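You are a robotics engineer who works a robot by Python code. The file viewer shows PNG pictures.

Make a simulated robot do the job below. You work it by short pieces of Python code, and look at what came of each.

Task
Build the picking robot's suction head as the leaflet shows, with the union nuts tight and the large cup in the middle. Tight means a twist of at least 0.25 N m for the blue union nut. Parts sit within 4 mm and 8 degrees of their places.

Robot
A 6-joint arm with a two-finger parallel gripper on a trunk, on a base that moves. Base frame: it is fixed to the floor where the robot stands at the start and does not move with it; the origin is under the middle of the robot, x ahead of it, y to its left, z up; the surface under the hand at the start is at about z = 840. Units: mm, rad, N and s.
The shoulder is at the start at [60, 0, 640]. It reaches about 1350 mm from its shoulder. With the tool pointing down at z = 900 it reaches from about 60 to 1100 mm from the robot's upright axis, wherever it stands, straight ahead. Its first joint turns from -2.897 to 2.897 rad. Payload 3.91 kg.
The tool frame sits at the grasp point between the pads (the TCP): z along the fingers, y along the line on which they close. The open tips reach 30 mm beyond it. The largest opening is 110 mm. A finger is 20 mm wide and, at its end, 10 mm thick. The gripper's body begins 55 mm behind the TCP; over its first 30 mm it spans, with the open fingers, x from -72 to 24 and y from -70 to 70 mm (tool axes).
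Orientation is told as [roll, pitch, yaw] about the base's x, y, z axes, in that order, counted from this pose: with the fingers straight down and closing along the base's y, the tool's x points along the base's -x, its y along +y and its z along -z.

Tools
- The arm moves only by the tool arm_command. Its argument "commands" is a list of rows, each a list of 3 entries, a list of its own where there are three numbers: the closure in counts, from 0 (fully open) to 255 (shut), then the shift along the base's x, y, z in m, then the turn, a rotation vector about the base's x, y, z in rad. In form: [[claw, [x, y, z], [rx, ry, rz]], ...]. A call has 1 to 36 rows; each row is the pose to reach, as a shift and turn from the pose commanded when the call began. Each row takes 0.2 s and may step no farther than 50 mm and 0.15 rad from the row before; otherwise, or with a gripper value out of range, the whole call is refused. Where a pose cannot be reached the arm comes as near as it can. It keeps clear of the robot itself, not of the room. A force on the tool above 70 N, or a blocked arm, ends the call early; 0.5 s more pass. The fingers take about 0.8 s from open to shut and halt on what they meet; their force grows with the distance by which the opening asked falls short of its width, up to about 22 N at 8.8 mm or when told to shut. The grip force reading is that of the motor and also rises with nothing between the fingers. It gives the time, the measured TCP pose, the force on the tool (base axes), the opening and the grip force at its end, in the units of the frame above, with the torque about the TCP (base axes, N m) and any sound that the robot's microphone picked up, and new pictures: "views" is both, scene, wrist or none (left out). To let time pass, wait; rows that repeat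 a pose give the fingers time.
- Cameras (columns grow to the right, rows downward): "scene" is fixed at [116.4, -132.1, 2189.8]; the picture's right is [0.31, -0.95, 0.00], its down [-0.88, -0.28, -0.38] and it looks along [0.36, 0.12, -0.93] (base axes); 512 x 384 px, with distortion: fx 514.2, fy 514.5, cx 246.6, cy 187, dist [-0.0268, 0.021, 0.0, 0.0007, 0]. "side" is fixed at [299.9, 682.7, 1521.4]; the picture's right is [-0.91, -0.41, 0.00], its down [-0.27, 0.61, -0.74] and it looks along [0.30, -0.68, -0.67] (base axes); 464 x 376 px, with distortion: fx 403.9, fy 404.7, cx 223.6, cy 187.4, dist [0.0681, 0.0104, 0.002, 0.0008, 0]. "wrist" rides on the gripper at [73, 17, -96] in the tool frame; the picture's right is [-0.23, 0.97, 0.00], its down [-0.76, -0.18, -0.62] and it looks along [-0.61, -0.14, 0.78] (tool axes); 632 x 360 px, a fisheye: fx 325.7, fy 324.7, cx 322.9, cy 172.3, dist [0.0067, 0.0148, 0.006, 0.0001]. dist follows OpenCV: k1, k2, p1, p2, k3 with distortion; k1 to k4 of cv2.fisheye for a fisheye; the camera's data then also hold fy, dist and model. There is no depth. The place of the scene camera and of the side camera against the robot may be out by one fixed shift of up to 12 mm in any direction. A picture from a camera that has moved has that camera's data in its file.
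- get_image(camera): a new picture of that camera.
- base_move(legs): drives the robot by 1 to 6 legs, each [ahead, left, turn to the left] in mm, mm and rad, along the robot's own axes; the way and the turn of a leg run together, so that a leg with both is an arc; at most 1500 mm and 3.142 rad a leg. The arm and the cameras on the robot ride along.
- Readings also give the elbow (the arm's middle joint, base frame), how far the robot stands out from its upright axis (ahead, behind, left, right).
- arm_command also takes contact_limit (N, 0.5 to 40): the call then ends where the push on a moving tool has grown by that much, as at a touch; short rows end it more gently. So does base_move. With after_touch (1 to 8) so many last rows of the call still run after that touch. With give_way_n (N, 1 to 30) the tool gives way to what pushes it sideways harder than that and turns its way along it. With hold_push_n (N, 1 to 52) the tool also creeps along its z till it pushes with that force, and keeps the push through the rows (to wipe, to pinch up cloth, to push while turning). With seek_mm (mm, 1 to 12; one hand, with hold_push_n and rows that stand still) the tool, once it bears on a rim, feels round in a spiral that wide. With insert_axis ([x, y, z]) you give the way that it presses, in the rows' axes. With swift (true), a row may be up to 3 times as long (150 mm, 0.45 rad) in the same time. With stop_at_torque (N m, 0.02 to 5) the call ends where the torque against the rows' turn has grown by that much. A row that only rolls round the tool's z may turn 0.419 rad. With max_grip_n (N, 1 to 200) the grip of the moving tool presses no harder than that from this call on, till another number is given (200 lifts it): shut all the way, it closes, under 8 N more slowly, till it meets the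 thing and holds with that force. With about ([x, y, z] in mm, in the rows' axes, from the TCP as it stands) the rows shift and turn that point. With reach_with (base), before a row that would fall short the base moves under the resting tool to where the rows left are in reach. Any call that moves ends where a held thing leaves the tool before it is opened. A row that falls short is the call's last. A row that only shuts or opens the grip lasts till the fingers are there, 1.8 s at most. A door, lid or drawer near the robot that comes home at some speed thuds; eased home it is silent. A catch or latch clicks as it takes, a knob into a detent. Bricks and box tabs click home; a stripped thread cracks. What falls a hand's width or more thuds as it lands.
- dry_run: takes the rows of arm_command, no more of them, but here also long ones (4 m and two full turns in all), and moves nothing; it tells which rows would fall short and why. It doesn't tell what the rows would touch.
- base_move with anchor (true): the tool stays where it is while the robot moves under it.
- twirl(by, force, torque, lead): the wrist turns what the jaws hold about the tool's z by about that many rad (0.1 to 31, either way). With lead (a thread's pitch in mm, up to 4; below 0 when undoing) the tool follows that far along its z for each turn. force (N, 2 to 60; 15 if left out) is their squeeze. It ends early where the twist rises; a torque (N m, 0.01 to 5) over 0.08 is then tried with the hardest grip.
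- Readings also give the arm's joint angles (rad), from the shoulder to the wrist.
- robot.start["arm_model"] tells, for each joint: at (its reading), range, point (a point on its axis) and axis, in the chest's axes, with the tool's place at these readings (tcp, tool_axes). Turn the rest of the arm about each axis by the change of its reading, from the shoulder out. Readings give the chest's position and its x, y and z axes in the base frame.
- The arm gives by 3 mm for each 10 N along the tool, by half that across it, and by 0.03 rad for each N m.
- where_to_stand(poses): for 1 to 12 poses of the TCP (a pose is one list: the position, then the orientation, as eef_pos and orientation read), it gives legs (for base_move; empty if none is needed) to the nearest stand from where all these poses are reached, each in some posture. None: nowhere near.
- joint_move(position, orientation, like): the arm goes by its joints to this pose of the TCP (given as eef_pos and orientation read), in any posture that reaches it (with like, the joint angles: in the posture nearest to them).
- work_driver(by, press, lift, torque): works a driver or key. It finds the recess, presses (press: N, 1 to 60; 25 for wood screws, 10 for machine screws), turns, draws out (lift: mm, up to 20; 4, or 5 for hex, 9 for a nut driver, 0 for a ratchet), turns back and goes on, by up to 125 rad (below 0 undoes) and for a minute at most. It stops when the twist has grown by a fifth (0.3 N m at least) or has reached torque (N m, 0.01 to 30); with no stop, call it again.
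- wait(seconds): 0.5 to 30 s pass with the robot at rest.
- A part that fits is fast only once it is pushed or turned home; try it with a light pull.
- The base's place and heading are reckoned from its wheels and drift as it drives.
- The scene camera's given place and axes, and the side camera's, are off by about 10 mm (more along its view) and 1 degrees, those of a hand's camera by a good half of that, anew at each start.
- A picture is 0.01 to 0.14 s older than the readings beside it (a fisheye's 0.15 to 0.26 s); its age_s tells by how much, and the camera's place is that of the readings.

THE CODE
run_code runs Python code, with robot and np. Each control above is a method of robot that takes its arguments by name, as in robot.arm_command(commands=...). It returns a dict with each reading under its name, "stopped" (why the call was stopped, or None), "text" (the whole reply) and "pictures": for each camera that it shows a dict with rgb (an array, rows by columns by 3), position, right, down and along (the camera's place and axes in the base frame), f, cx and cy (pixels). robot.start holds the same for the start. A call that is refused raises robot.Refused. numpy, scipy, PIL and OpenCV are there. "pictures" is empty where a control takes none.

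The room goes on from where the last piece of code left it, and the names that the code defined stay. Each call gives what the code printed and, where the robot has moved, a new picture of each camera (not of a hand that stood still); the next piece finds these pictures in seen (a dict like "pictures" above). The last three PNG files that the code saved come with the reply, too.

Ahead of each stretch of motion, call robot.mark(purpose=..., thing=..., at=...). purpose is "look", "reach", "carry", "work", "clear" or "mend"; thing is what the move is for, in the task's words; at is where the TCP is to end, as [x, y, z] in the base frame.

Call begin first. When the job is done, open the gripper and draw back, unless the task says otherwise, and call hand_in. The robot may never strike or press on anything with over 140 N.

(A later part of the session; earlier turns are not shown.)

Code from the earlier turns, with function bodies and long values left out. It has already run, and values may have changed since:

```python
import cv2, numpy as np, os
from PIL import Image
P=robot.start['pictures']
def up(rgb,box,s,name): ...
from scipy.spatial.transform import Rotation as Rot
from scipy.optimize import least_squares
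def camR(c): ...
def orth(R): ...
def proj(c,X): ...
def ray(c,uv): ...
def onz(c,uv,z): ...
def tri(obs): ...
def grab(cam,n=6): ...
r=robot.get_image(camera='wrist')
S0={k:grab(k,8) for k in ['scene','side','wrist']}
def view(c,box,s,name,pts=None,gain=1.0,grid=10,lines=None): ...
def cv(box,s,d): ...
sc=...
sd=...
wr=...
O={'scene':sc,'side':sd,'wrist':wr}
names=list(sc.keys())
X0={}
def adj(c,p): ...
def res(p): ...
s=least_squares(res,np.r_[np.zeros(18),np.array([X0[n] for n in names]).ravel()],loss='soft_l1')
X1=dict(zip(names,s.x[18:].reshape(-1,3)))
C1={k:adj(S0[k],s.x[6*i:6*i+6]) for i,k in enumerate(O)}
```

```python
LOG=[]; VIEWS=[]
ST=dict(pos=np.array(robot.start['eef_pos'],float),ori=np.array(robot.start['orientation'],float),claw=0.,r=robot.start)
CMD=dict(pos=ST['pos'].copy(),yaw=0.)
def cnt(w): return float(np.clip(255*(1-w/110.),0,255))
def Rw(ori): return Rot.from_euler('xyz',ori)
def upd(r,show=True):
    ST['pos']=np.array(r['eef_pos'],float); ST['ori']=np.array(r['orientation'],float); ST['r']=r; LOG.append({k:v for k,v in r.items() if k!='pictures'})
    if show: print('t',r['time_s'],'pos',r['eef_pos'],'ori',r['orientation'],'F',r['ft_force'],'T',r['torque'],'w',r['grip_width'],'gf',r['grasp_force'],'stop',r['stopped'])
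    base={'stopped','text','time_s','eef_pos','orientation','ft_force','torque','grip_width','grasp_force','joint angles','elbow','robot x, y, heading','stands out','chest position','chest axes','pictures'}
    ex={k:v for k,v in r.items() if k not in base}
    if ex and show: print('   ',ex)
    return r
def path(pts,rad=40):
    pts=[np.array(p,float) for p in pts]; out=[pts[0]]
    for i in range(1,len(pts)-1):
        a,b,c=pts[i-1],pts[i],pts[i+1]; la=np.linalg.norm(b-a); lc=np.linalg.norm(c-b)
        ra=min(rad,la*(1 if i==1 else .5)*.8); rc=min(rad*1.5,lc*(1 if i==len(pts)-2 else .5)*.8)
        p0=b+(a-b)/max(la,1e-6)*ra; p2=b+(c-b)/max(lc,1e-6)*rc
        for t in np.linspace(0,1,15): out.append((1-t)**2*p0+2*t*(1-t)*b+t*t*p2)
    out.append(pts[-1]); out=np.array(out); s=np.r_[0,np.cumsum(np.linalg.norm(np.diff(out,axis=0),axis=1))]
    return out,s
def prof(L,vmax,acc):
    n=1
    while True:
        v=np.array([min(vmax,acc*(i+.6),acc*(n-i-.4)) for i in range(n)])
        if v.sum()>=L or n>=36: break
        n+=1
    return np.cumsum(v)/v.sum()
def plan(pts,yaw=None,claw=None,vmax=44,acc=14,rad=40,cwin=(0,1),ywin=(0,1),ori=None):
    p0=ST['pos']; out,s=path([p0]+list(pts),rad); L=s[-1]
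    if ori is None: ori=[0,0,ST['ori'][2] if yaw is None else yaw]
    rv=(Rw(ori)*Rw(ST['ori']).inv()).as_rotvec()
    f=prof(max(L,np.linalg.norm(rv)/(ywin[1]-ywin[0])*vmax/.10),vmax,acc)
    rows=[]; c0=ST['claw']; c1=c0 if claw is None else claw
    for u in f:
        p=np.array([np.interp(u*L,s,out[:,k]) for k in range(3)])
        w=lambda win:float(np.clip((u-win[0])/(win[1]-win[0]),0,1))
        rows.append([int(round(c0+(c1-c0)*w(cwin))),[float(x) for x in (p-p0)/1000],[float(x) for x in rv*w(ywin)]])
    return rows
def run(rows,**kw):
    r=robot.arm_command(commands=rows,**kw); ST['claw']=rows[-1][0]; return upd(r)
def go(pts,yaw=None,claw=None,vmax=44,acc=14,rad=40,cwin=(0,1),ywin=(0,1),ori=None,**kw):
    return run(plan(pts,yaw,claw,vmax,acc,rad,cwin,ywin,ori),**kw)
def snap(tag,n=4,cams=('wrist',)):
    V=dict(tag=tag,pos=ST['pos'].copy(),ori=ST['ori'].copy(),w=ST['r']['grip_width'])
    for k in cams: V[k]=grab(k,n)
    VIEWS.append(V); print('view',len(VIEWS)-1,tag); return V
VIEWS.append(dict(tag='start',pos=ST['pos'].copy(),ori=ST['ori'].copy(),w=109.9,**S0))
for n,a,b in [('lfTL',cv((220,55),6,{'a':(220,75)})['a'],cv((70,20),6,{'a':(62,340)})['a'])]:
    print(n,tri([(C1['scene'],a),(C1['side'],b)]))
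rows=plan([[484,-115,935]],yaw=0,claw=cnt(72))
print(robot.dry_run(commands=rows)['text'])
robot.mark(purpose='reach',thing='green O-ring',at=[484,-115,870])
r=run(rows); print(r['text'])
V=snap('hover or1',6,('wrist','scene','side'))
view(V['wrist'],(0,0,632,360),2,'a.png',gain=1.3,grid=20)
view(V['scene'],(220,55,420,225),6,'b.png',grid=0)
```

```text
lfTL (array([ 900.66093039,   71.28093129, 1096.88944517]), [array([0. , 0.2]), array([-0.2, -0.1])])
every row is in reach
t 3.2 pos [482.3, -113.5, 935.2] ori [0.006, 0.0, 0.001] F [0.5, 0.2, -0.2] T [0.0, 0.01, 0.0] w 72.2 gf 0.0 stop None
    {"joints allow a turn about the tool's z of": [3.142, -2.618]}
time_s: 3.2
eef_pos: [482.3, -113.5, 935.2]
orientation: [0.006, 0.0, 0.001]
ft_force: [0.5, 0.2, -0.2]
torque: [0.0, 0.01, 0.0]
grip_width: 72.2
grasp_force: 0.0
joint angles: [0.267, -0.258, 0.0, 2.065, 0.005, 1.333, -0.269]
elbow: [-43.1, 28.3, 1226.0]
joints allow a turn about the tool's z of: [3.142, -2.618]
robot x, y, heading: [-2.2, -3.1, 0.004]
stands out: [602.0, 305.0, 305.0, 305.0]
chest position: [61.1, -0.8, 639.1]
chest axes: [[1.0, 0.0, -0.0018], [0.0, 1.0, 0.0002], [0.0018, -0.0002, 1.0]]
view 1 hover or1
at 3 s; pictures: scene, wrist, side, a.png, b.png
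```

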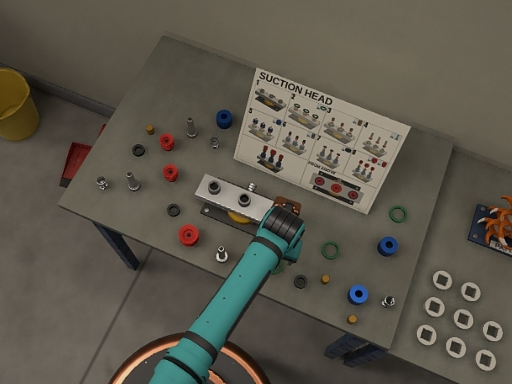

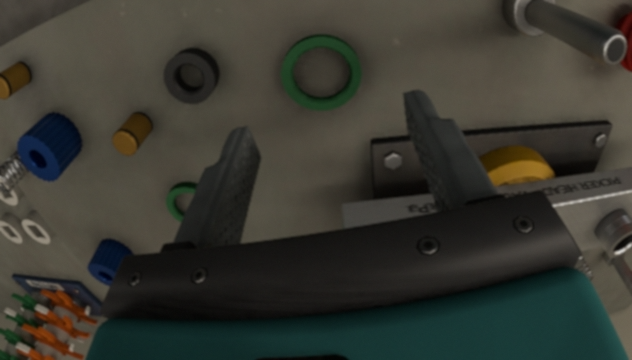

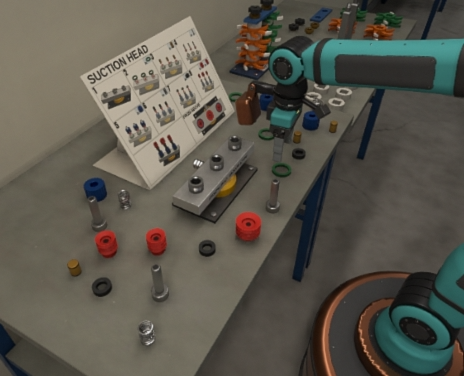

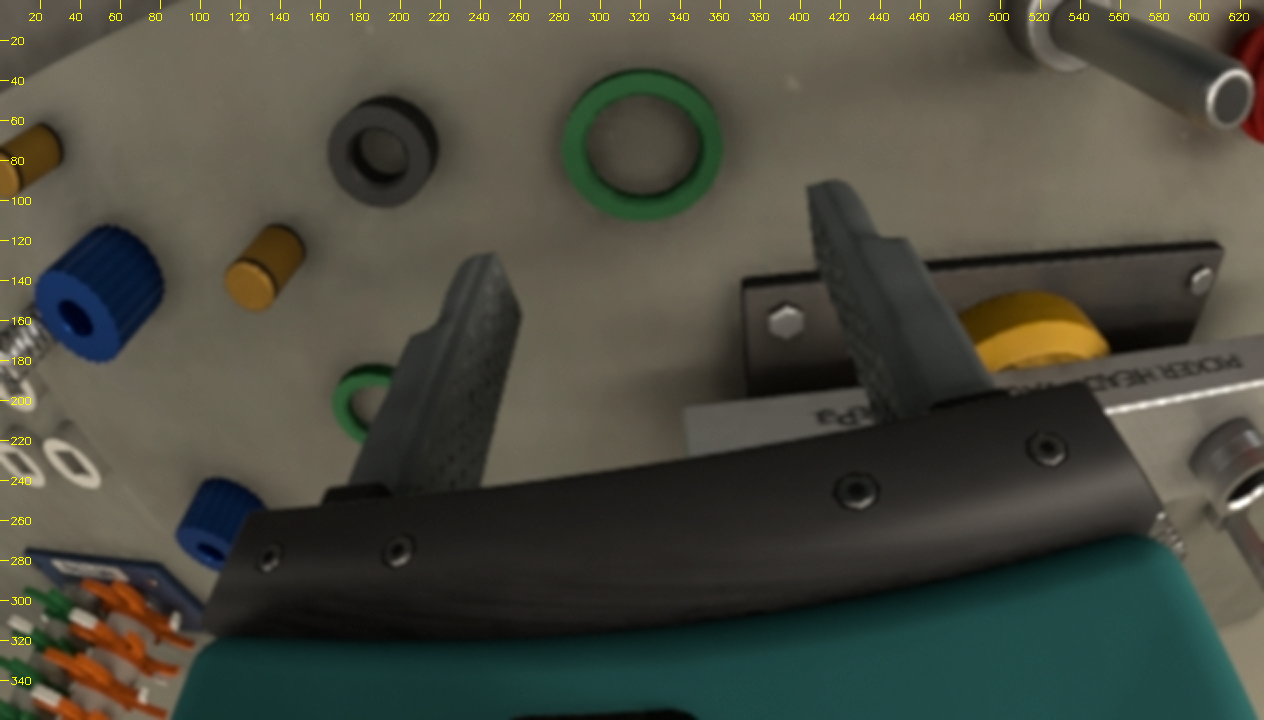

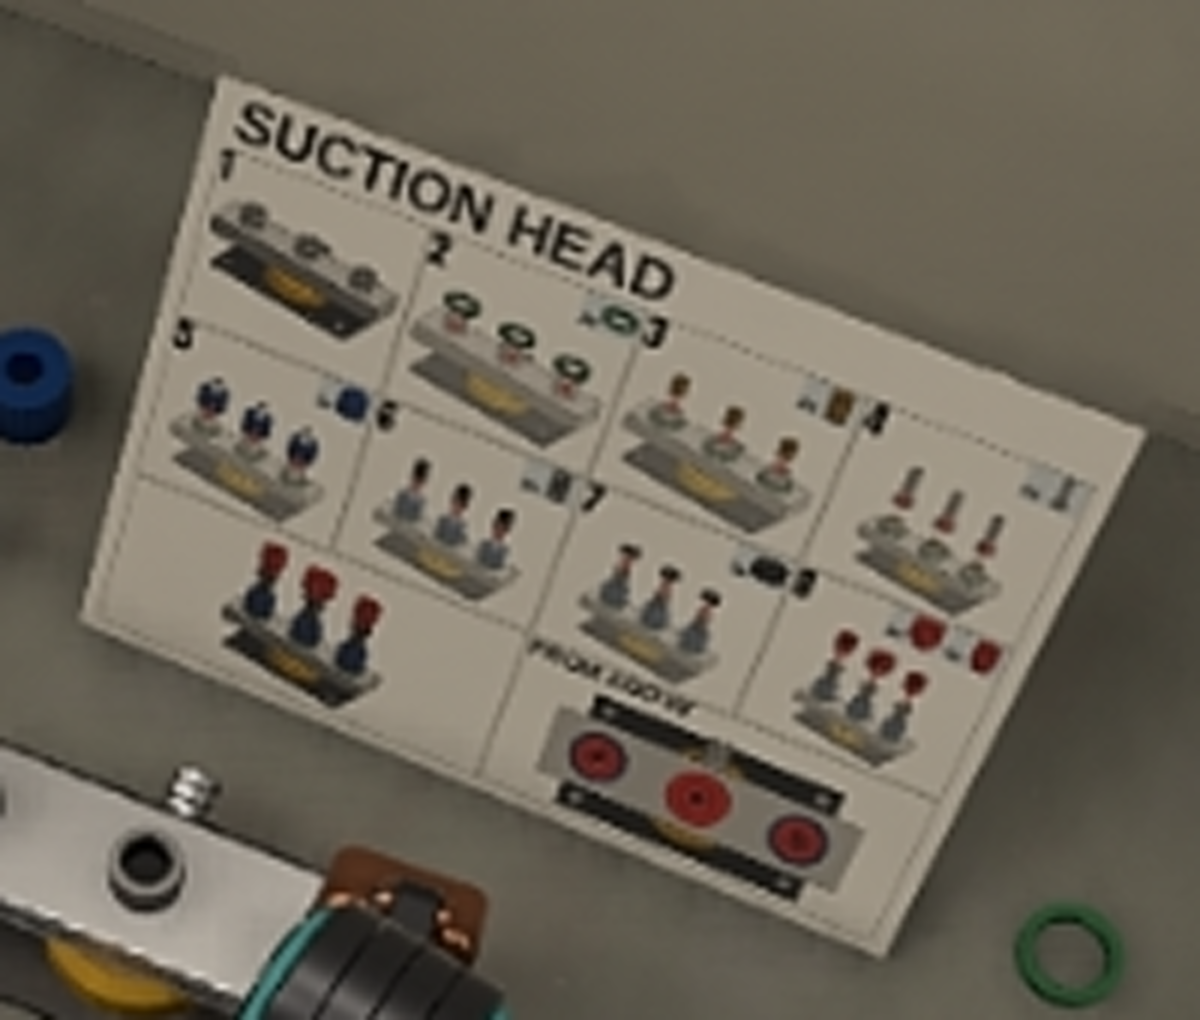

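```python
R0=np.diag([-1.,1,-1])
def toolR(ori): return Rw(ori).as_matrix()@R0
for V in VIEWS:
    c=V['wrist']; Rt=toolR(V['ori'])
    print(((np.array(c['position'])-V['pos'])@Rt).round(1),(camR(c)@Rt).round(4).tolist())
for i,V in enumerate(VIEWS):
    c=V['wrist']; Rt=toolR(V['ori']); w=V['w']/2
    pts=[V['pos']+Rt@np.array([x,s*y,30]) for s in(-1,1) for x in(10,-10) for y in (w,w+10)]
    uv=proj(c,pts); print(uv.round(1))
    a=view(c,(int(uv[0,0])-60,100,int(uv[0,0])+40,220),6,None,pts=uv,gain=1.8)
    b=view(c,(int(uv[4,0])-30,70,int(uv[4,0])+70,190),6,None,pts=uv,gain=1.8)
    Image.fromarray(np.hstack([a,b])).save('ab'[i]+'.png')
view(VIEWS[1]['side'],(220,50,340,180),8,'c.png',gain=1.3)
```

```text
[ 72.9  17.3 -94.8] [[-0.2275, 0.9738, -0.0013], [-0.7612, -0.1787, -0.6234], [-0.6072, -0.1408, 0.7818]]
[ 71.6  16.5 -97.8] [[-0.2278, 0.9737, 0.0028], [-0.7615, -0.1763, -0.6237], [-0.6067, -0.1443, 0.7817]]
[[203.5 136.2]
 [186.1 140.7]
 [220.  168.7]
 [203.1 172.2]
 [441.4  87. ]
 [462.8  83.7]
 [442.9 125.9]
 [462.8 122.5]]
[[242.5 121. ]
 [223.2 125.8]
 [257.  155.4]
 [238.6 159.2]
 [400.8  88.3]
 [423.   84.5]
 [405.2 127. ]
 [425.9 123.3]]
at 3 s; pictures: a.png, b.png, c.png
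```

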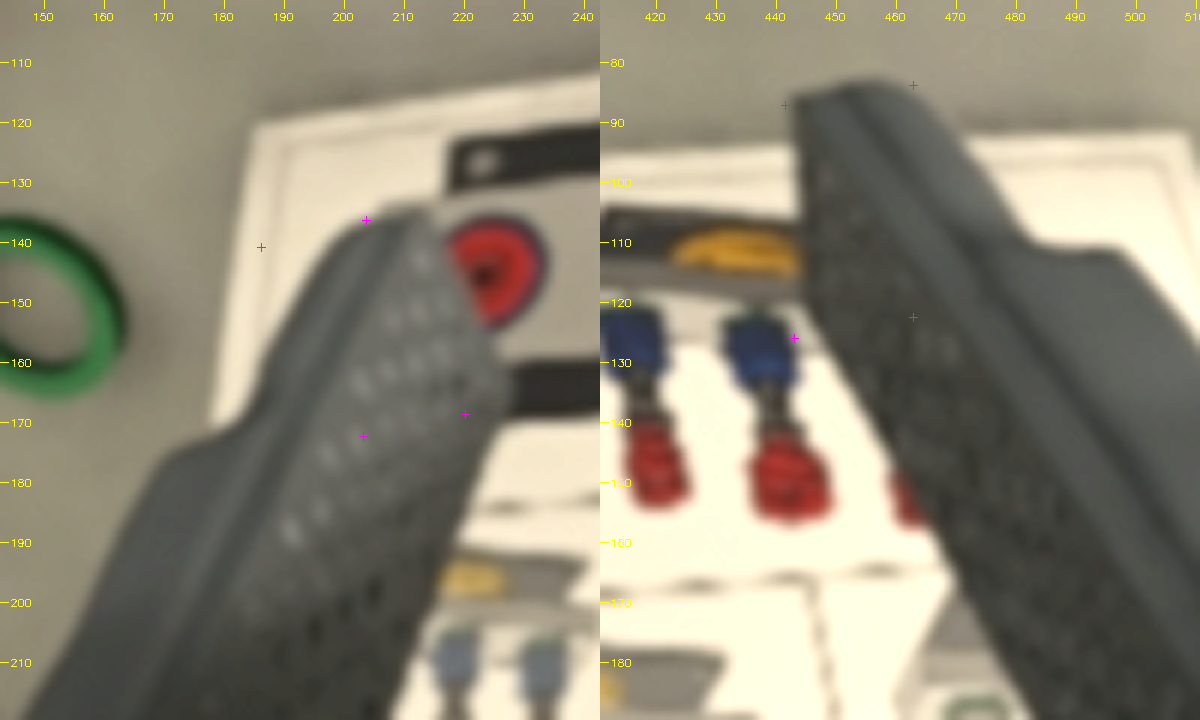

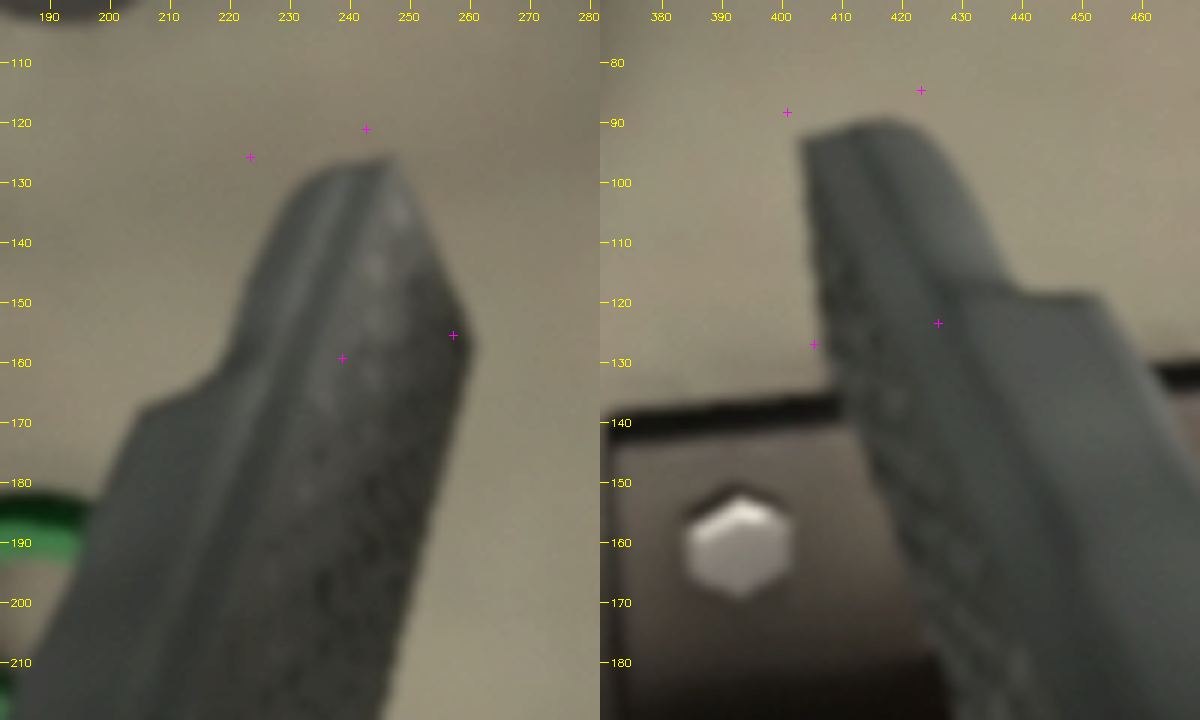

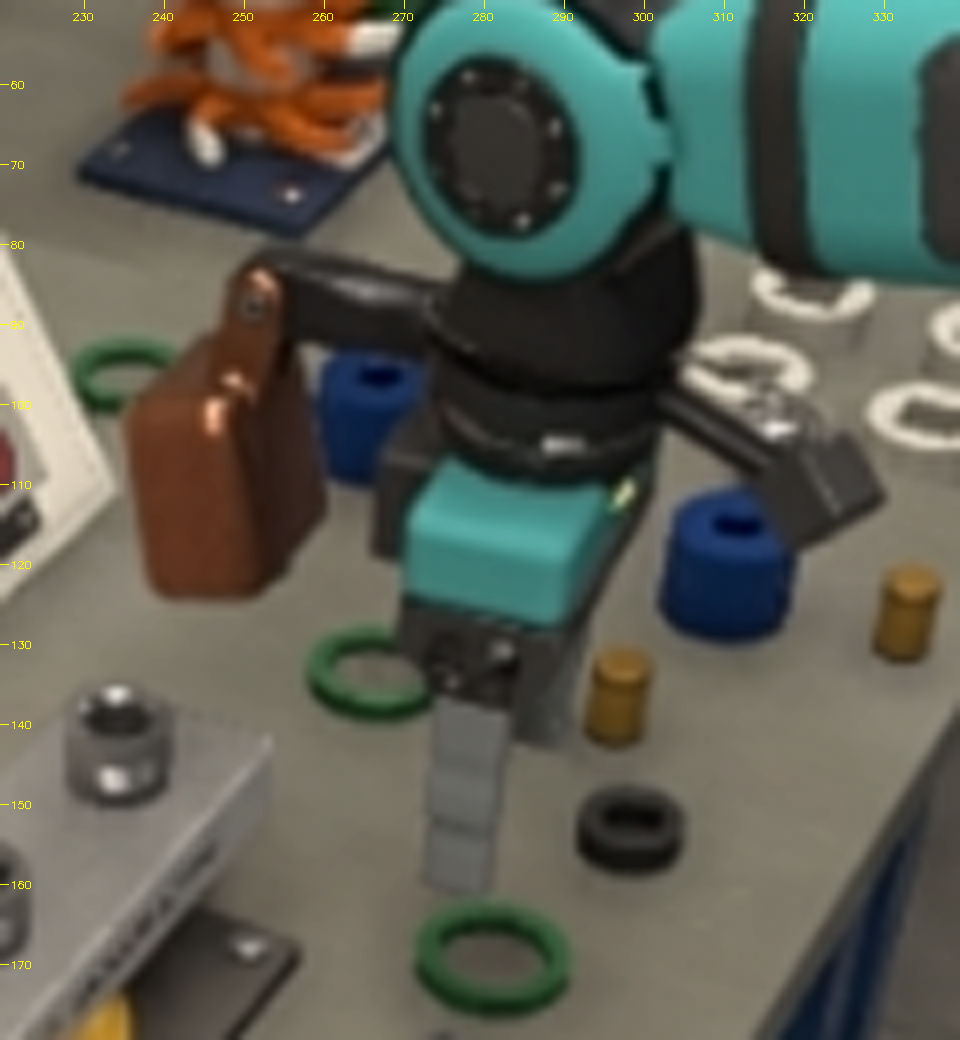

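```python
from scipy.ndimage import map_coordinates, gaussian_filter1d
Rc0=orth(np.mean([camR(V['wrist'])@toolR(V['ori']) for V in VIEWS],0)); tc0=np.array([73.,17,-96])
print(Rc0.round(4))
EXT=np.zeros(6)
def wcam(V,ext=None,pose=None):
    ext=EXT if ext is None else ext
    pose=V.get('pose',np.r_[V['pos'],V['ori']]) if pose is None else pose
    c=dict(V['wrist']); Rt=toolR(pose[3:]); c['position']=pose[:3]+Rt@(tc0+ext[:3])
    c['right'],c['down'],c['along']=Rot.from_rotvec(ext[3:]).as_matrix()@Rc0@Rt.T; return c
def samp(c,uv):
    im=c['f32'] if 'f32' in c else c['rgb'].astype(np.float32)
    return np.stack([map_coordinates(im[...,k],[uv[:,1],uv[:,0]],order=1,mode='constant',cval=np.nan) for k in range(3)],-1)
def rect(c,X,half=32,px=400,gain=1.6,circ=(),txt=''):
    # plan view: up = +x, left = +y
    g=(np.arange(px)-(px-1)/2)*2*half/px; A,B=np.meshgrid(g,g)
    Pn=np.c_[X[0]-B.ravel(),X[1]-A.ravel(),np.full(A.size,X[2])]
    uv=proj(c,Pn).astype(np.float32); im=c['f32'] if 'f32' in c else c['rgb'].astype(np.float32)
    o=cv2.remap(im,uv[:,0].reshape(px,px),uv[:,1].reshape(px,px),cv2.INTER_CUBIC)
    o=(255*np.clip(o*gain/255,0,1)**.85).astype(np.uint8); k=px/2/half
    for (x,y,r) in circ:
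        for a in np.linspace(0,2*np.pi,48,endpoint=False):
            u=(px-1)/2-(y+r*np.sin(a)-X[1])*k; v=(px-1)/2-(x+r*np.cos(a)-X[0])*k; cv2.circle(o,(int(round(u)),int(round(v))),1,(255,0,255),-1)
    cv2.putText(o,txt,(4,14),0,.5,(255,255,0),1); return o
def tile(ims,name,nc=3):
    while len(ims)%nc: ims=ims+[np.zeros_like(ims[0])]
    Image.fromarray(np.vstack([np.hstack(ims[i:i+nc]) for i in range(0,len(ims),nc)])).save(name)
def cfit(c,X,r,win=2.5,arcs=None,pol=0,ch=None,fixr=False,it=3,thr=1.0):
    X=np.array(X,float); ang=np.deg2rad(np.arange(0,360,4.))
    if arcs is not None: ang=np.deg2rad(np.concatenate([np.arange(a,b,4.) for a,b in arcs]))
    for k in range(it):
        w=win if k==0 else max(1.0,win/(k+1)); t=np.arange(-w-.6,w+.61,.1)
        Pn=np.stack([X[0]+np.outer(np.cos(ang),r+t),X[1]+np.outer(np.sin(ang),r+t),np.full((len(ang),len(t)),X[2])],-1)
        s=samp(c,proj(c,Pn.reshape(-1,3))).reshape(len(ang),len(t),3)
        g=gaussian_filter1d(s,2.5,axis=1,order=1,mode='nearest')*10
        g=np.linalg.norm(g,axis=2) if pol==0 else pol*(g@np.array(ch if ch is not None else [.33,.33,.33]))
        ok=~np.isnan(g).any(1); g=np.nan_to_num(g)[:,6:-6]; tt=t[6:-6]; j=g.argmax(1); m=g.max(1)
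        ok&=(j>0)&(j<len(tt)-1)&(m>thr)
        if ok.sum()<8: return None
        i=np.where(ok)[0]; a,b,d=g[i,j[i]-1],g[i,j[i]],g[i,j[i]+1]; rr=r+tt[j[i]]+.1*.5*(a-d)/np.minimum(a-2*b+d,-1e-6)
        E=np.c_[X[0]+rr*np.cos(ang[i]),X[1]+rr*np.sin(ang[i])]
        f=lambda p:np.hypot(E[:,0]-p[0],E[:,1]-p[1])-(r if fixr else p[2])
        p=least_squares(f,[X[0],X[1],r],loss='soft_l1',f_scale=.3).x
        s=least_squares(f,p,loss='cauchy',f_scale=.2); X[:2]=s.x[:2]; r=r if fixr else s.x[2]
    return dict(X=X,r=r,n=int((abs(s.fun)<.35).sum()),N=len(ang),e=float(np.median(abs(s.fun))),uv=proj(c,X)[0])
V=VIEWS[1]; c=wcam(V)
ims=[]
for n,uv,z in [('or1',(321,72),843),('blk3',(188,78),847),('fil2',(125,142),863),('nut2',(37,158),872),('stemC',(615,49),920),('scrNR',(393,161),848)]:
    X=onz(c,uv,z)[0]; print(n,X.round(1)); ims.append(rect(c,X,txt=n))
tile(ims,'a.png')
```

```text
[[-2.277e-01  9.737e-01  8.000e-04]
 [-7.614e-01 -1.775e-01 -6.235e-01]
 [-6.070e-01 -1.425e-01  7.818e-01]]
or1 [ 478.9 -113.6  843. ]
blk3 [ 458.7 -194.8  847. ]
fil2 [ 482.1 -253.8  863. ]
nut2 [ 466.5 -342.   872. ]
stemC [457.4  24.6 920. ]
scrNR [552.9 -78.4 848. ]
at 3 s; pictures: a.png
```

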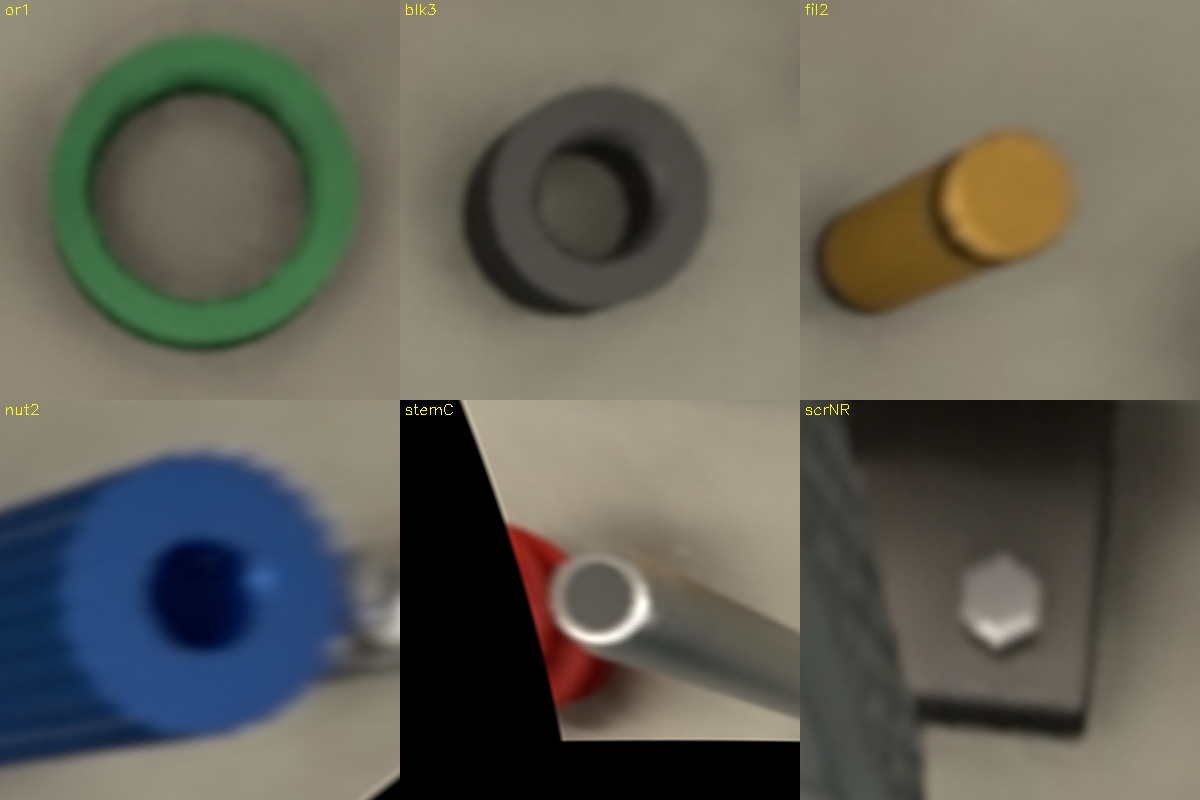

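```python
OBS=[] # (view index or 'scene'/'side', name, uv, sigma)
for k in('scene','side'):
    for n,uv in O[k].items():
        if not(k=='scene' and n=='mFR'): OBS.append((k,n,uv,.4))
for n,uv in wr.items(): OBS.append((0,n,uv,.7))
OBS.append(('side','scrNR',cv((160,70),6,{'a':(548,590)})['a'],.4))
OBS.append(('side','pR',cv((160,70),6,{'a':(447,414)})['a'],.4))
OBS.append((0,'pR',np.array([367.5,-3.]),2.))
def rp(X,u,v,half=32,px=400):
    k=px/2/half; return np.array([X[0]-(v-(px-1)/2)/k,X[1]-(u-(px-1)/2)/k,X[2]])
for n,uv,z,(u,v) in [('or1',(321,72),843,(204,186)),('blk3',(188,78),847,(199,195)),('fil2',(125,142),863,(209,194)),('nut2',(37,158),872,(201,194)),('stemC',(615,49),920,(199,199)),('scrNR',(393,161),848,(202,196))]:
    X=rp(onz(c,uv,z)[0],u,v); OBS.append((1,n,proj(c,X)[0],.5))
OBS+= [(1,'scrNL',np.array([600.7,140.]),.8),(1,'nut3',np.array([105,274.5]),.8),(1,'fil3',np.array([2,88.]),1.2)]
FING=[(0,-1,1,(214.2,133.3)),(0,-1,-1,(228.3,163.5)),(0,1,1,(442.7,85.7)),(0,1,-1,(444.7,120.5)),(1,-1,1,(247.5,125.3)),(1,-1,-1,(261,157)),(1,1,1,(402.8,92.6)),(1,1,-1,(407,127.5))]
GROUPS=[('or1','or2','or3'),('nut1','nut2','nut3'),('stemA','stemB','stemC'),('fil1','fil2','fil3'),('blk1','blk2','blk3'),('cupA','cupB'),('lfL','lfR'),('mNL','mFL','mNR','mFR'),('pL','pM','pR'),('scrNL','scrNR')]
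LM={k:v.copy() for k,v in X1.items()}; LM['pR']=2*LM['pM']-LM['pL']; LM['scrNR']=np.array([553,-78,848.])
FIX=np.zeros(12); FP=np.array([9.,29.5,0.]); ZPRI={}
def campose(V):
    c=V['wrist']; Rt=orth(camR(c)).T@Rc0
    return np.r_[np.array(c['position'])-Rt@tc0,Rot.from_matrix(Rt@R0).as_euler('xyz')]
def ba(show=True):
    global EXT,FIX,FP
    nm=sorted({o[1] for o in OBS}); vs=sorted({o[0] for o in OBS if not isinstance(o[0],str)})
    by={}
    for o in OBS: by.setdefault(o[0],[]).append(o)
    by={k:(np.array([nm.index(o[1]) for o in v]),np.array([o[2] for o in v]),np.array([o[3] for o in v])[:,None]) for k,v in by.items()}
    pri={i:(np.r_[VIEWS[i]['pos'],VIEWS[i]['ori']]+campose(VIEWS[i]))/2 for i in vs}
    def res(p,dbg=False):
        ext=p[:6]; fx=p[6:18]; fp=p[18:21]; po=p[21:21+6*len(vs)].reshape(-1,6); X=p[21+6*len(vs):].reshape(-1,3); r=[]
        r+=[ext[:3]/4,ext[3:]/.008,fx[:3]/9,fx[3:6]/.012,fx[6:9]/9,fx[9:]/.012,(fp-[9,29.7,0])/[1,.7,.3]]
        for k,(ix,uv,sg) in by.items():
            if k=='scene': c=adj(S0[k],fx[:6])
            elif k=='side': c=adj(S0[k],fx[6:])
            else: c=wcam(VIEWS[k],ext,po[vs.index(k)])
            e=proj(c,X[ix])-uv; r.append((e/sg).ravel())
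            if dbg:
                for j,q,s_ in zip(ix,e,sg):
                    if np.abs(q).max()>2.5*s_: print('  outlier',k,nm[j],q.round(1))
        for j,i in enumerate(vs): r.append((po[j]-pri[i])/[.8,.8,.8,.002,.002,.002])
        c=wcam(VIEWS[0],ext,np.zeros(6))
        e=proj(c,[R0@np.array([sx*fp[0],sy*(VIEWS[i]['w']/2+fp[2]),fp[1]]) for i,sy,sx,uv in FING])-np.array([f[3] for f in FING]); r.append(e.ravel()/.7)
        if dbg: print('finger',e.round(1).tolist())
        for g in GROUPS:
            g=[n for n in g if n in nm]
            r.append(np.array([(X[nm.index(n),2]-X[nm.index(g[0]),2])/.3 for n in g[1:]]))
        r.append((X[nm.index('pL')]+X[nm.index('pR')]-2*X[nm.index('pM')])/.1)
        r.append(np.array([(X[nm.index(n),2]-z)/s_ for n,(z,s_) in ZPRI.items() if n in nm]))
        r.append((X-np.array([LM[n] for n in nm])).ravel()/100)
        return np.concatenate(r)
    p0=np.r_[EXT,FIX,FP,np.array([VIEWS[i].get('pose',pri[i]) for i in vs]).ravel(),np.array([LM[n] for n in nm]).ravel()]
    s=least_squares(res,p0,loss='soft_l1',f_scale=1.5,x_scale='jac',max_nfev=40); p=s.x
    sdv=np.sqrt(np.diag(np.linalg.inv(s.jac.T@s.jac)))
    EXT=p[:6].copy();FIX=p[6:18].copy();FP=p[18:21].copy()
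    for j,i in enumerate(vs): VIEWS[i]['pose']=p[21+6*j:27+6*j].copy()
    for j,n in enumerate(nm): LM[n]=p[21+6*len(vs)+3*j:][:3].copy()
    C1['scene']=adj(S0['scene'],FIX[:6]);C1['side']=adj(S0['side'],FIX[6:])
    if show:
        res(p,True); print('rms',np.sqrt(np.mean(s.fun**2)).round(2),'EXT',EXT.round(4),'sd',sdv[:6].round(4),'FP',FP.round(2))
        for j,i in enumerate(vs): print('v',i,(VIEWS[i]['pose']-pri[i]).round(4),VIEWS[i]['pose'].round(3))
        print({n:LM[n].round(1).tolist() for n in nm})
np.set_printoptions(suppress=True,linewidth=200)
ba()
```

```text
finger [[-0.9, 0.5], [-0.3, -0.1], [0.3, -0.1], [-0.0, 0.4], [0.6, -0.2], [0.4, -0.7], [-0.2, -0.0], [-0.1, 0.2]]
rms 0.42 EXT [ 1.2306 -0.254  -4.6377 -0.0012  0.011  -0.0034] sd [0.7353 0.6263 1.1534 0.0043 0.0037 0.0022] FP [ 9.34 29.83  0.11]
v 0 [-0.5803  0.0182  0.2614  0.0004  0.     -0.0003] [ 628.997 -123.738 1093.978    0.       0.001    0.001]
v 1 [ 0.5782  0.0466 -0.2909 -0.0008  0.0001  0.0003] [ 483.569 -113.834  935.814    0.004    0.       0.001]
{'blk1': [689.7, 359.1, 851.0], 'blk2': [545.4, 194.3, 851.0], 'blk3': [458.6, -198.1, 851.0], 'cupA': [730.5, 282.0, 877.6], 'cupB': [641.0, 236.3, 877.6], 'cupL': [481.4, 123.2, 876.8], 'fil1': [760.3, 348.1, 867.8], 'fil2': [481.7, -259.0, 867.8], 'fil3': [401.5, -349.4, 867.7], 'lfL': [750.9, 85.6, 846.0], 'lfR': [698.8, -327.9, 846.0], 'mFL': [654.9, 135.8, 903.9], 'mFR': [628.7, -129.7, 903.9], 'mNL': [588.7, 141.7, 903.9], 'mNR': [561.1, -120.8, 903.9], 'nut1': [859.9, 149.6, 876.0], 'nut2': [465.9, -349.2, 876.0], 'nut3': [619.6, -398.4, 875.9], 'or1': [481.4, -117.2, 845.4], 'or2': [568.8, -254.4, 845.4], 'or3': [727.9, -411.4, 845.4], 'pL': [617.6, 96.1, 929.2], 'pM': [608.1, 6.9, 929.2], 'pR': [598.5, -82.3, 929.2], 'scrNL': [571.2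, 105.6, 853.7], 'scrNR': [552.2, -82.1, 853.7], 'spr1': [554.9, 411.6, 881.1], 'spr2': [776.3, 151.5, 877.7], 'stemA': [792.9, 228.9, 924.3], 'stemB': [580.7, 326.6, 924.4], 'stemC': [458.3, 22.6, 924.4]}
at 3 s; pictures: none, as the robot has not moved
```

```python
ST['ori']=np.zeros(3); ST['pos']=VIEWS[1]['pose'][:3].copy()
def upd(r,show=True,pred=None,pori=None):
    m=np.array(r['eef_pos'],float); o=np.array(r['orientation'],float)
    if pred is not None and np.abs(m-pred).max()<4 and not r['stopped']: ST['pos']=.6*pred+.4*m
    else: ST['pos']=m
    if pori is not None and not r['stopped']: ST['ori']=np.array(pori,float)
    else: ST['ori']=np.array([ST['ori'][0],ST['ori'][1],o[2]])
    ST['r']=r; LOG.append({k:v for k,v in r.items() if k!='pictures'})
    if show: print('t',r['time_s'],'pos',r['eef_pos'],'ori',r['orientation'],'F',r['ft_force'],'T',r['torque'],'w',r['grip_width'],'gf',r['grasp_force'],'stop',r['stopped'])
    base={'stopped','text','time_s','eef_pos','orientation','ft_force','torque','grip_width','grasp_force','joint angles','elbow','robot x, y, heading','stands out','chest position','chest axes','pictures',"joints allow a turn about the tool's z of"}
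    ex={k:v for k,v in r.items() if k not in base}
    if ex and show: print('   ',ex)
    return r
def run(rows,**kw):
    pred=ST['pos']+1000*np.array(rows[-1][1]); pori=(Rot.from_rotvec(rows[-1][2])*Rw(ST['ori'])).as_euler('xyz')
    r=robot.arm_command(commands=rows,**kw); ST['claw']=rows[-1][0]; return upd(r,True,pred,pori)
def snap(tag,n=4,cams=('wrist',)):
    V=dict(tag=tag,pos=np.array(ST['r']['eef_pos'],float),ori=np.array(ST['r']['orientation'],float),w=ST['r']['grip_width'],est=ST['pos'].copy())
    for k in cams: V[k]=grab(k,n)
    if 'wrist' in V:
        cp=campose(V); o=V['ori'].copy(); cp[5]=o[2]+(cp[5]-o[2]+np.pi)%(2*np.pi)-np.pi
        V['pose']=np.r_[.6*ST['pos']+.15*V['pos']+.25*cp[:3],(o+cp[3:])/2]
    V['i']=len(VIEWS); VIEWS.append(V); print('view',V['i'],tag); return V
go([[481.4,-117.2,875]],claw=cnt(64),vmax=25,acc=8)
V=snap('at or1',6); c=wcam(V)
print(V['pose'])
view(c,(0,0,632,360),2,'a.png',gain=1.3,grid=20,pts=proj(c,list(LM.values())))
tile([rect(c,LM[n],txt=n) for n in ['or1','blk3','fil2','nut2','scrNR','fil3']],'b.png')
```

```text
t 5.1 pos [480.7, -118.1, 880.7] ori [0.017, -0.049, -0.003] F [-4.1, -1.1, 12.8] T [0.42, -1.53, -0.01] w 63.2 gf 0.0 stop None
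view 2 at or1
[ 480.4236175  -118.19294034  880.41833148    0.01595594   -0.04916138   -0.00346545]
at 5 s; pictures: scene, wrist, side, a.png, b.png
```

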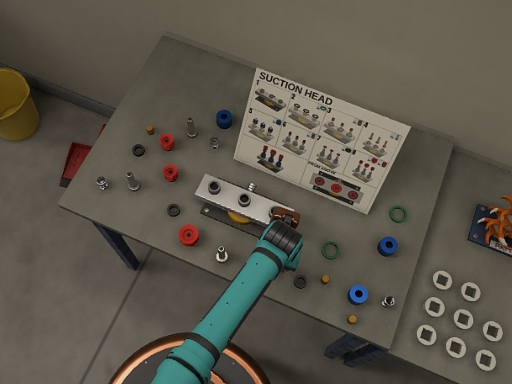

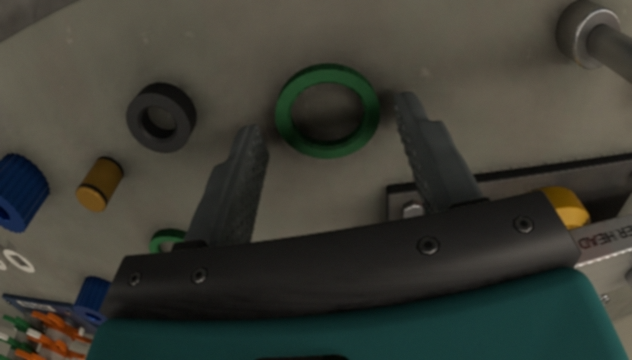

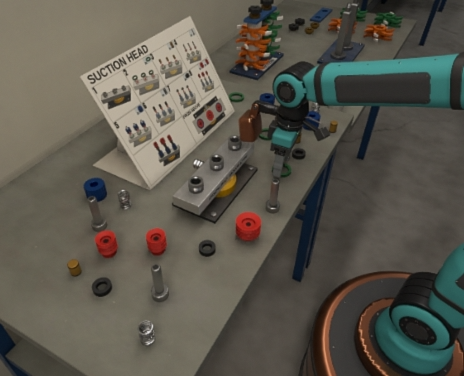

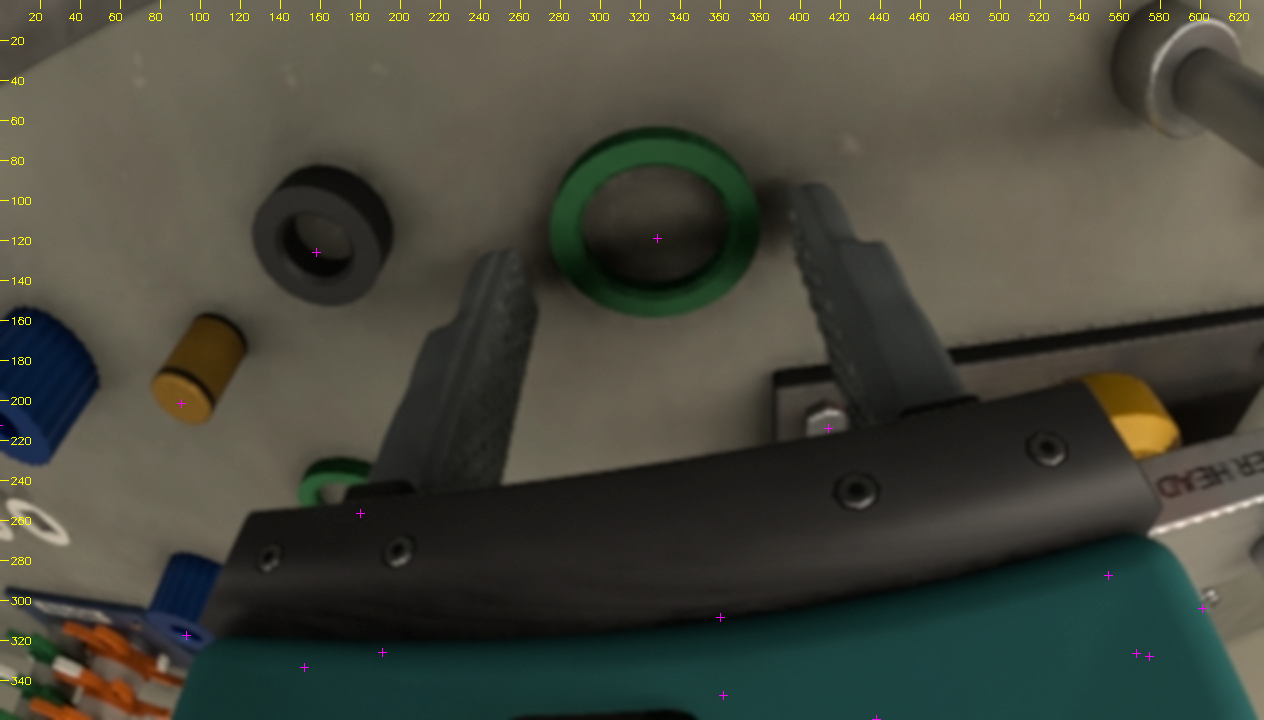

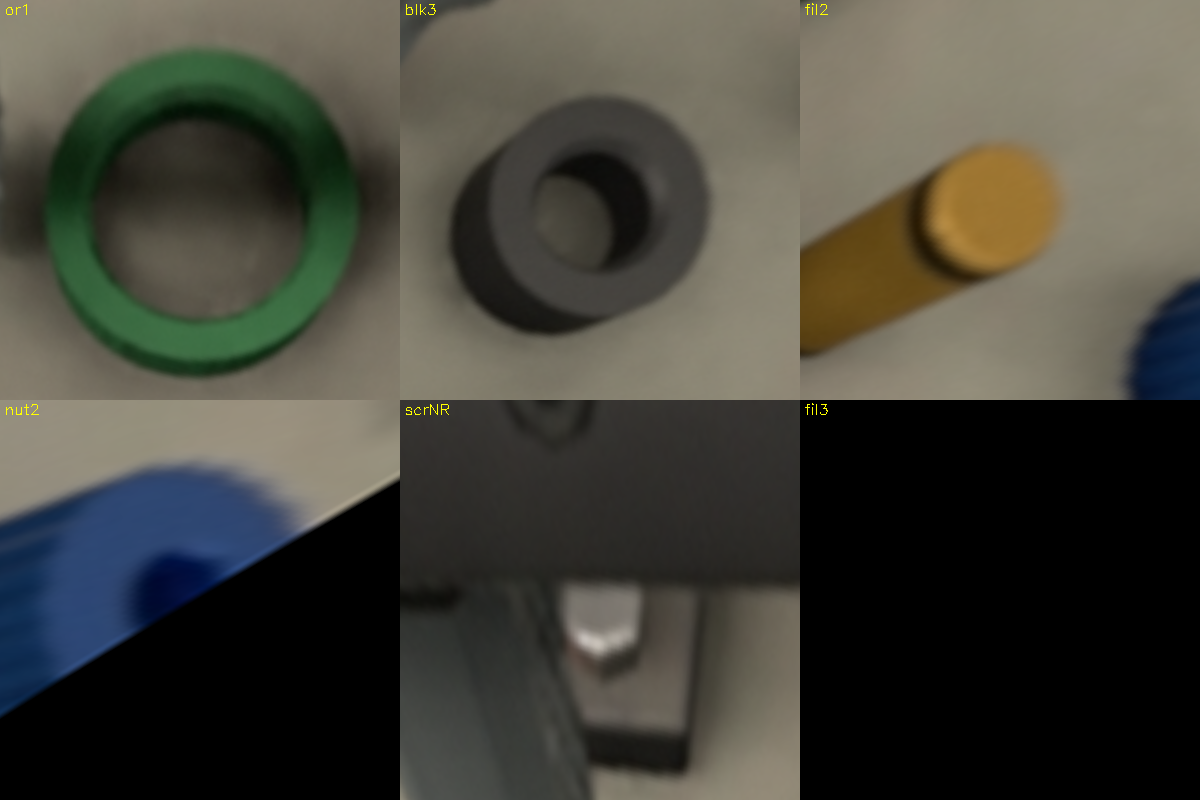

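```python
for k in('scene','side'): VIEWS[2][k]=grab(k,6)
view(VIEWS[2]['side'],(215,60,345,190),8,'a.png',gain=1.3)
view(VIEWS[2]['scene'],(240,180,330,280),10,'b.png',gain=1.3)
a=view(VIEWS[0]['side'],(160,0,280,100),6,None,gain=1.3); b=view(VIEWS[1]['scene'],(240,180,340,280),6,None,gain=1.3)
Image.fromarray(np.hstack([a,b])).save('c.png')
```

```text
at 5 s; pictures: a.png, b.png, c.png
```

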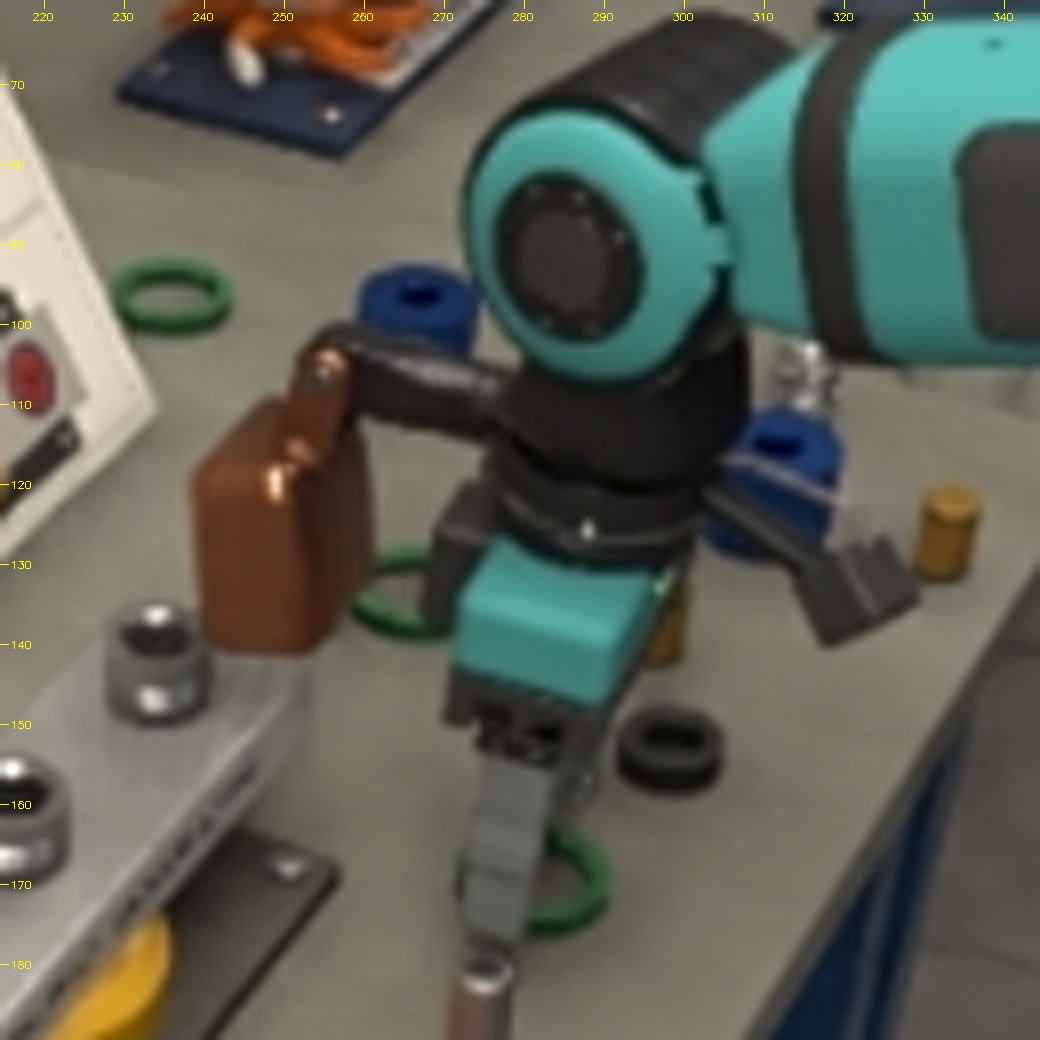

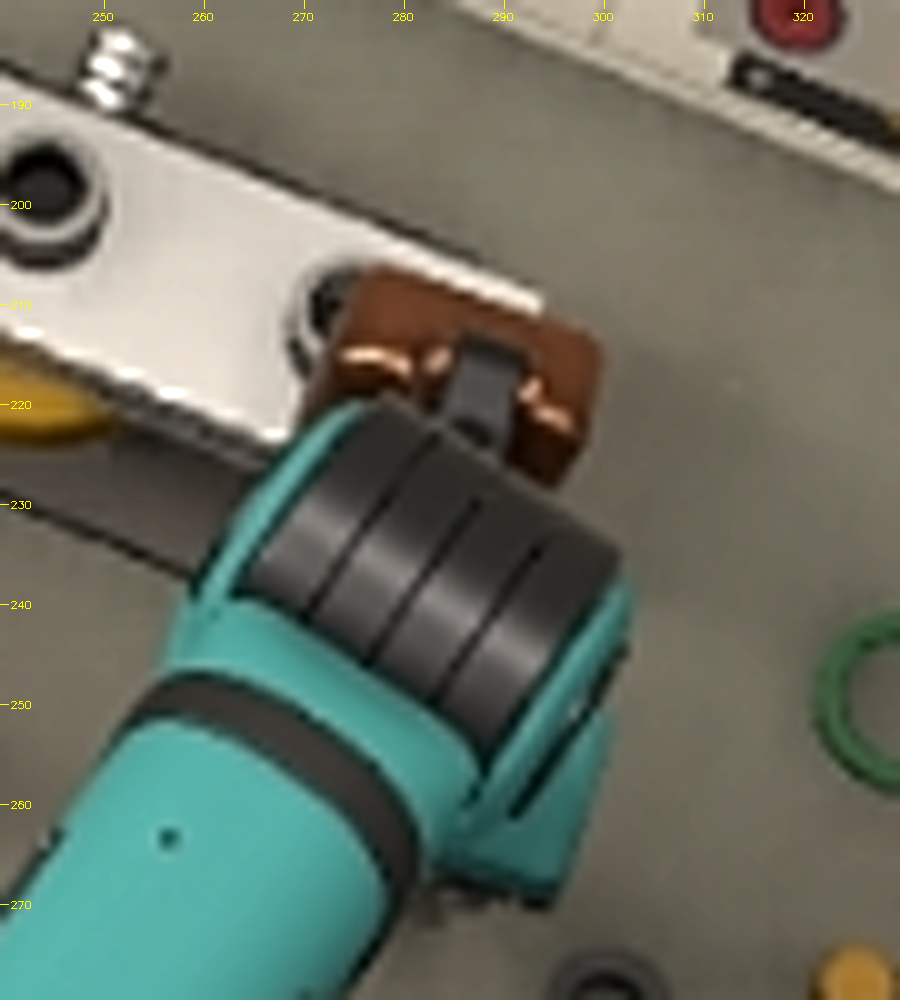

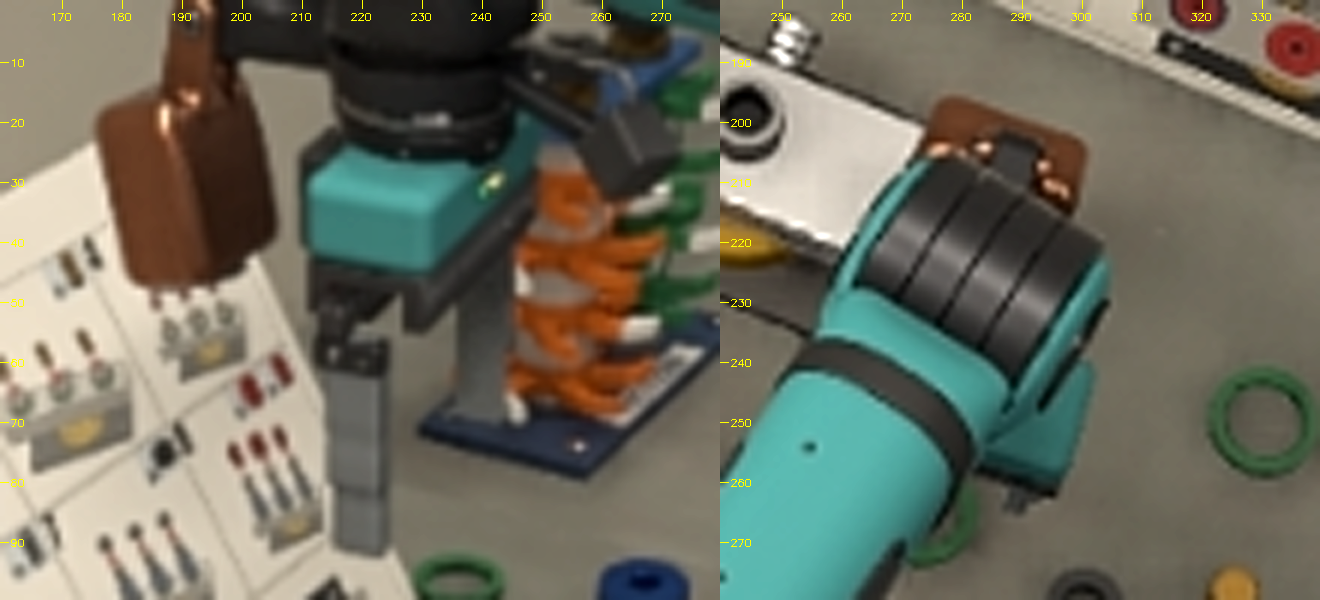

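```python
def ontool(c,V,uv,axis,val):
    Rt=toolR(V['pose'][3:]); o=(np.array(c['position'])-V['pose'][:3])@Rt; r=ray(c,uv)@Rt
    return o+r*((val-o[axis])/r[:,axis])[:,None]
for i,uv in [(0,[(175.5,19),(187,19),(180.5,47),(195,47.3)]),(1,[(235.5,102),(246.5,101.5),(238,124),(251,124.3)]),(2,[(238.2,119.5),(249,119),(240,141),(252.5,141.2)])]:
    for y in (30,36): print(i,y,ontool(C1['side'],VIEWS[i],uv,1,y).round(0).tolist())
print('top far corners',ontool(C1['scene'],VIEWS[2],[(276,205.5),(300.5,213.5)],2,-112).round(0))
print('camera',ontool(C1['side'],VIEWS[1],[(320,118),(330.5,111),(326,103.5),(314.5,107.5)],1,30).round(0))
print('tips',ontool(C1['side'],VIEWS[1],[(272.3,160.3),(280.8,161.5),(274,137),(283.3,138)],1,46).round(0))
print('body',ontool(C1['side'],VIEWS[1],[(270,124),(289,127.5),(270,131)],1,70).round(0))
V=VIEWS[2]; print('port R in tool',(LM['pR']-V['pose'][:3])@toolR(V['pose'][3:]))
```

```text
0 30 [[-117.0, 30.0, -97.0], [-89.0, 30.0, -101.0], [-110.0, 30.0, -37.0], [-73.0, 30.0, -43.0]]
0 36 [[-113.0, 36.0, -99.0], [-86.0, 36.0, -103.0], [-106.0, 36.0, -40.0], [-70.0, 36.0, -46.0]]
1 30 [[-115.0, 30.0, -95.0], [-89.0, 30.0, -102.0], [-108.0, 30.0, -37.0], [-75.0, 30.0, -45.0]]
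1 36 [[-113.0, 36.0, -99.0], [-87.0, 36.0, -106.0], [-105.0, 36.0, -42.0], [-73.0, 36.0, -49.0]]
2 30 [[-118.0, 30.0, -95.0], [-91.0, 30.0, -105.0], [-108.0, 30.0, -35.0], [-76.0, 30.0, -46.0]]
2 36 [[-116.0, 36.0, -99.0], [-89.0, 36.0, -109.0], [-106.0, 36.0, -40.0], [-74.0, 36.0, -50.0]]
top far corners [[-112.   37. -112.]
 [-111.  -28. -112.]]
camera [[  80.   30. -102.]
 [  98.   30. -123.]
 [  86.   30. -138.]
 [  64.   30. -123.]]
tips [[-10.  46.  30.]
 [ 11.  46.  27.]
 [-12.  46. -37.]
 [ 10.  46. -40.]]
body [[-18.  70. -85.]
 [ 25.  70. -87.]
 [-16.  70. -67.]]
port R in tool [-120.2194044    36.99244596  -42.35565079]
at 5 s; pictures: none, as the robot has not moved
```

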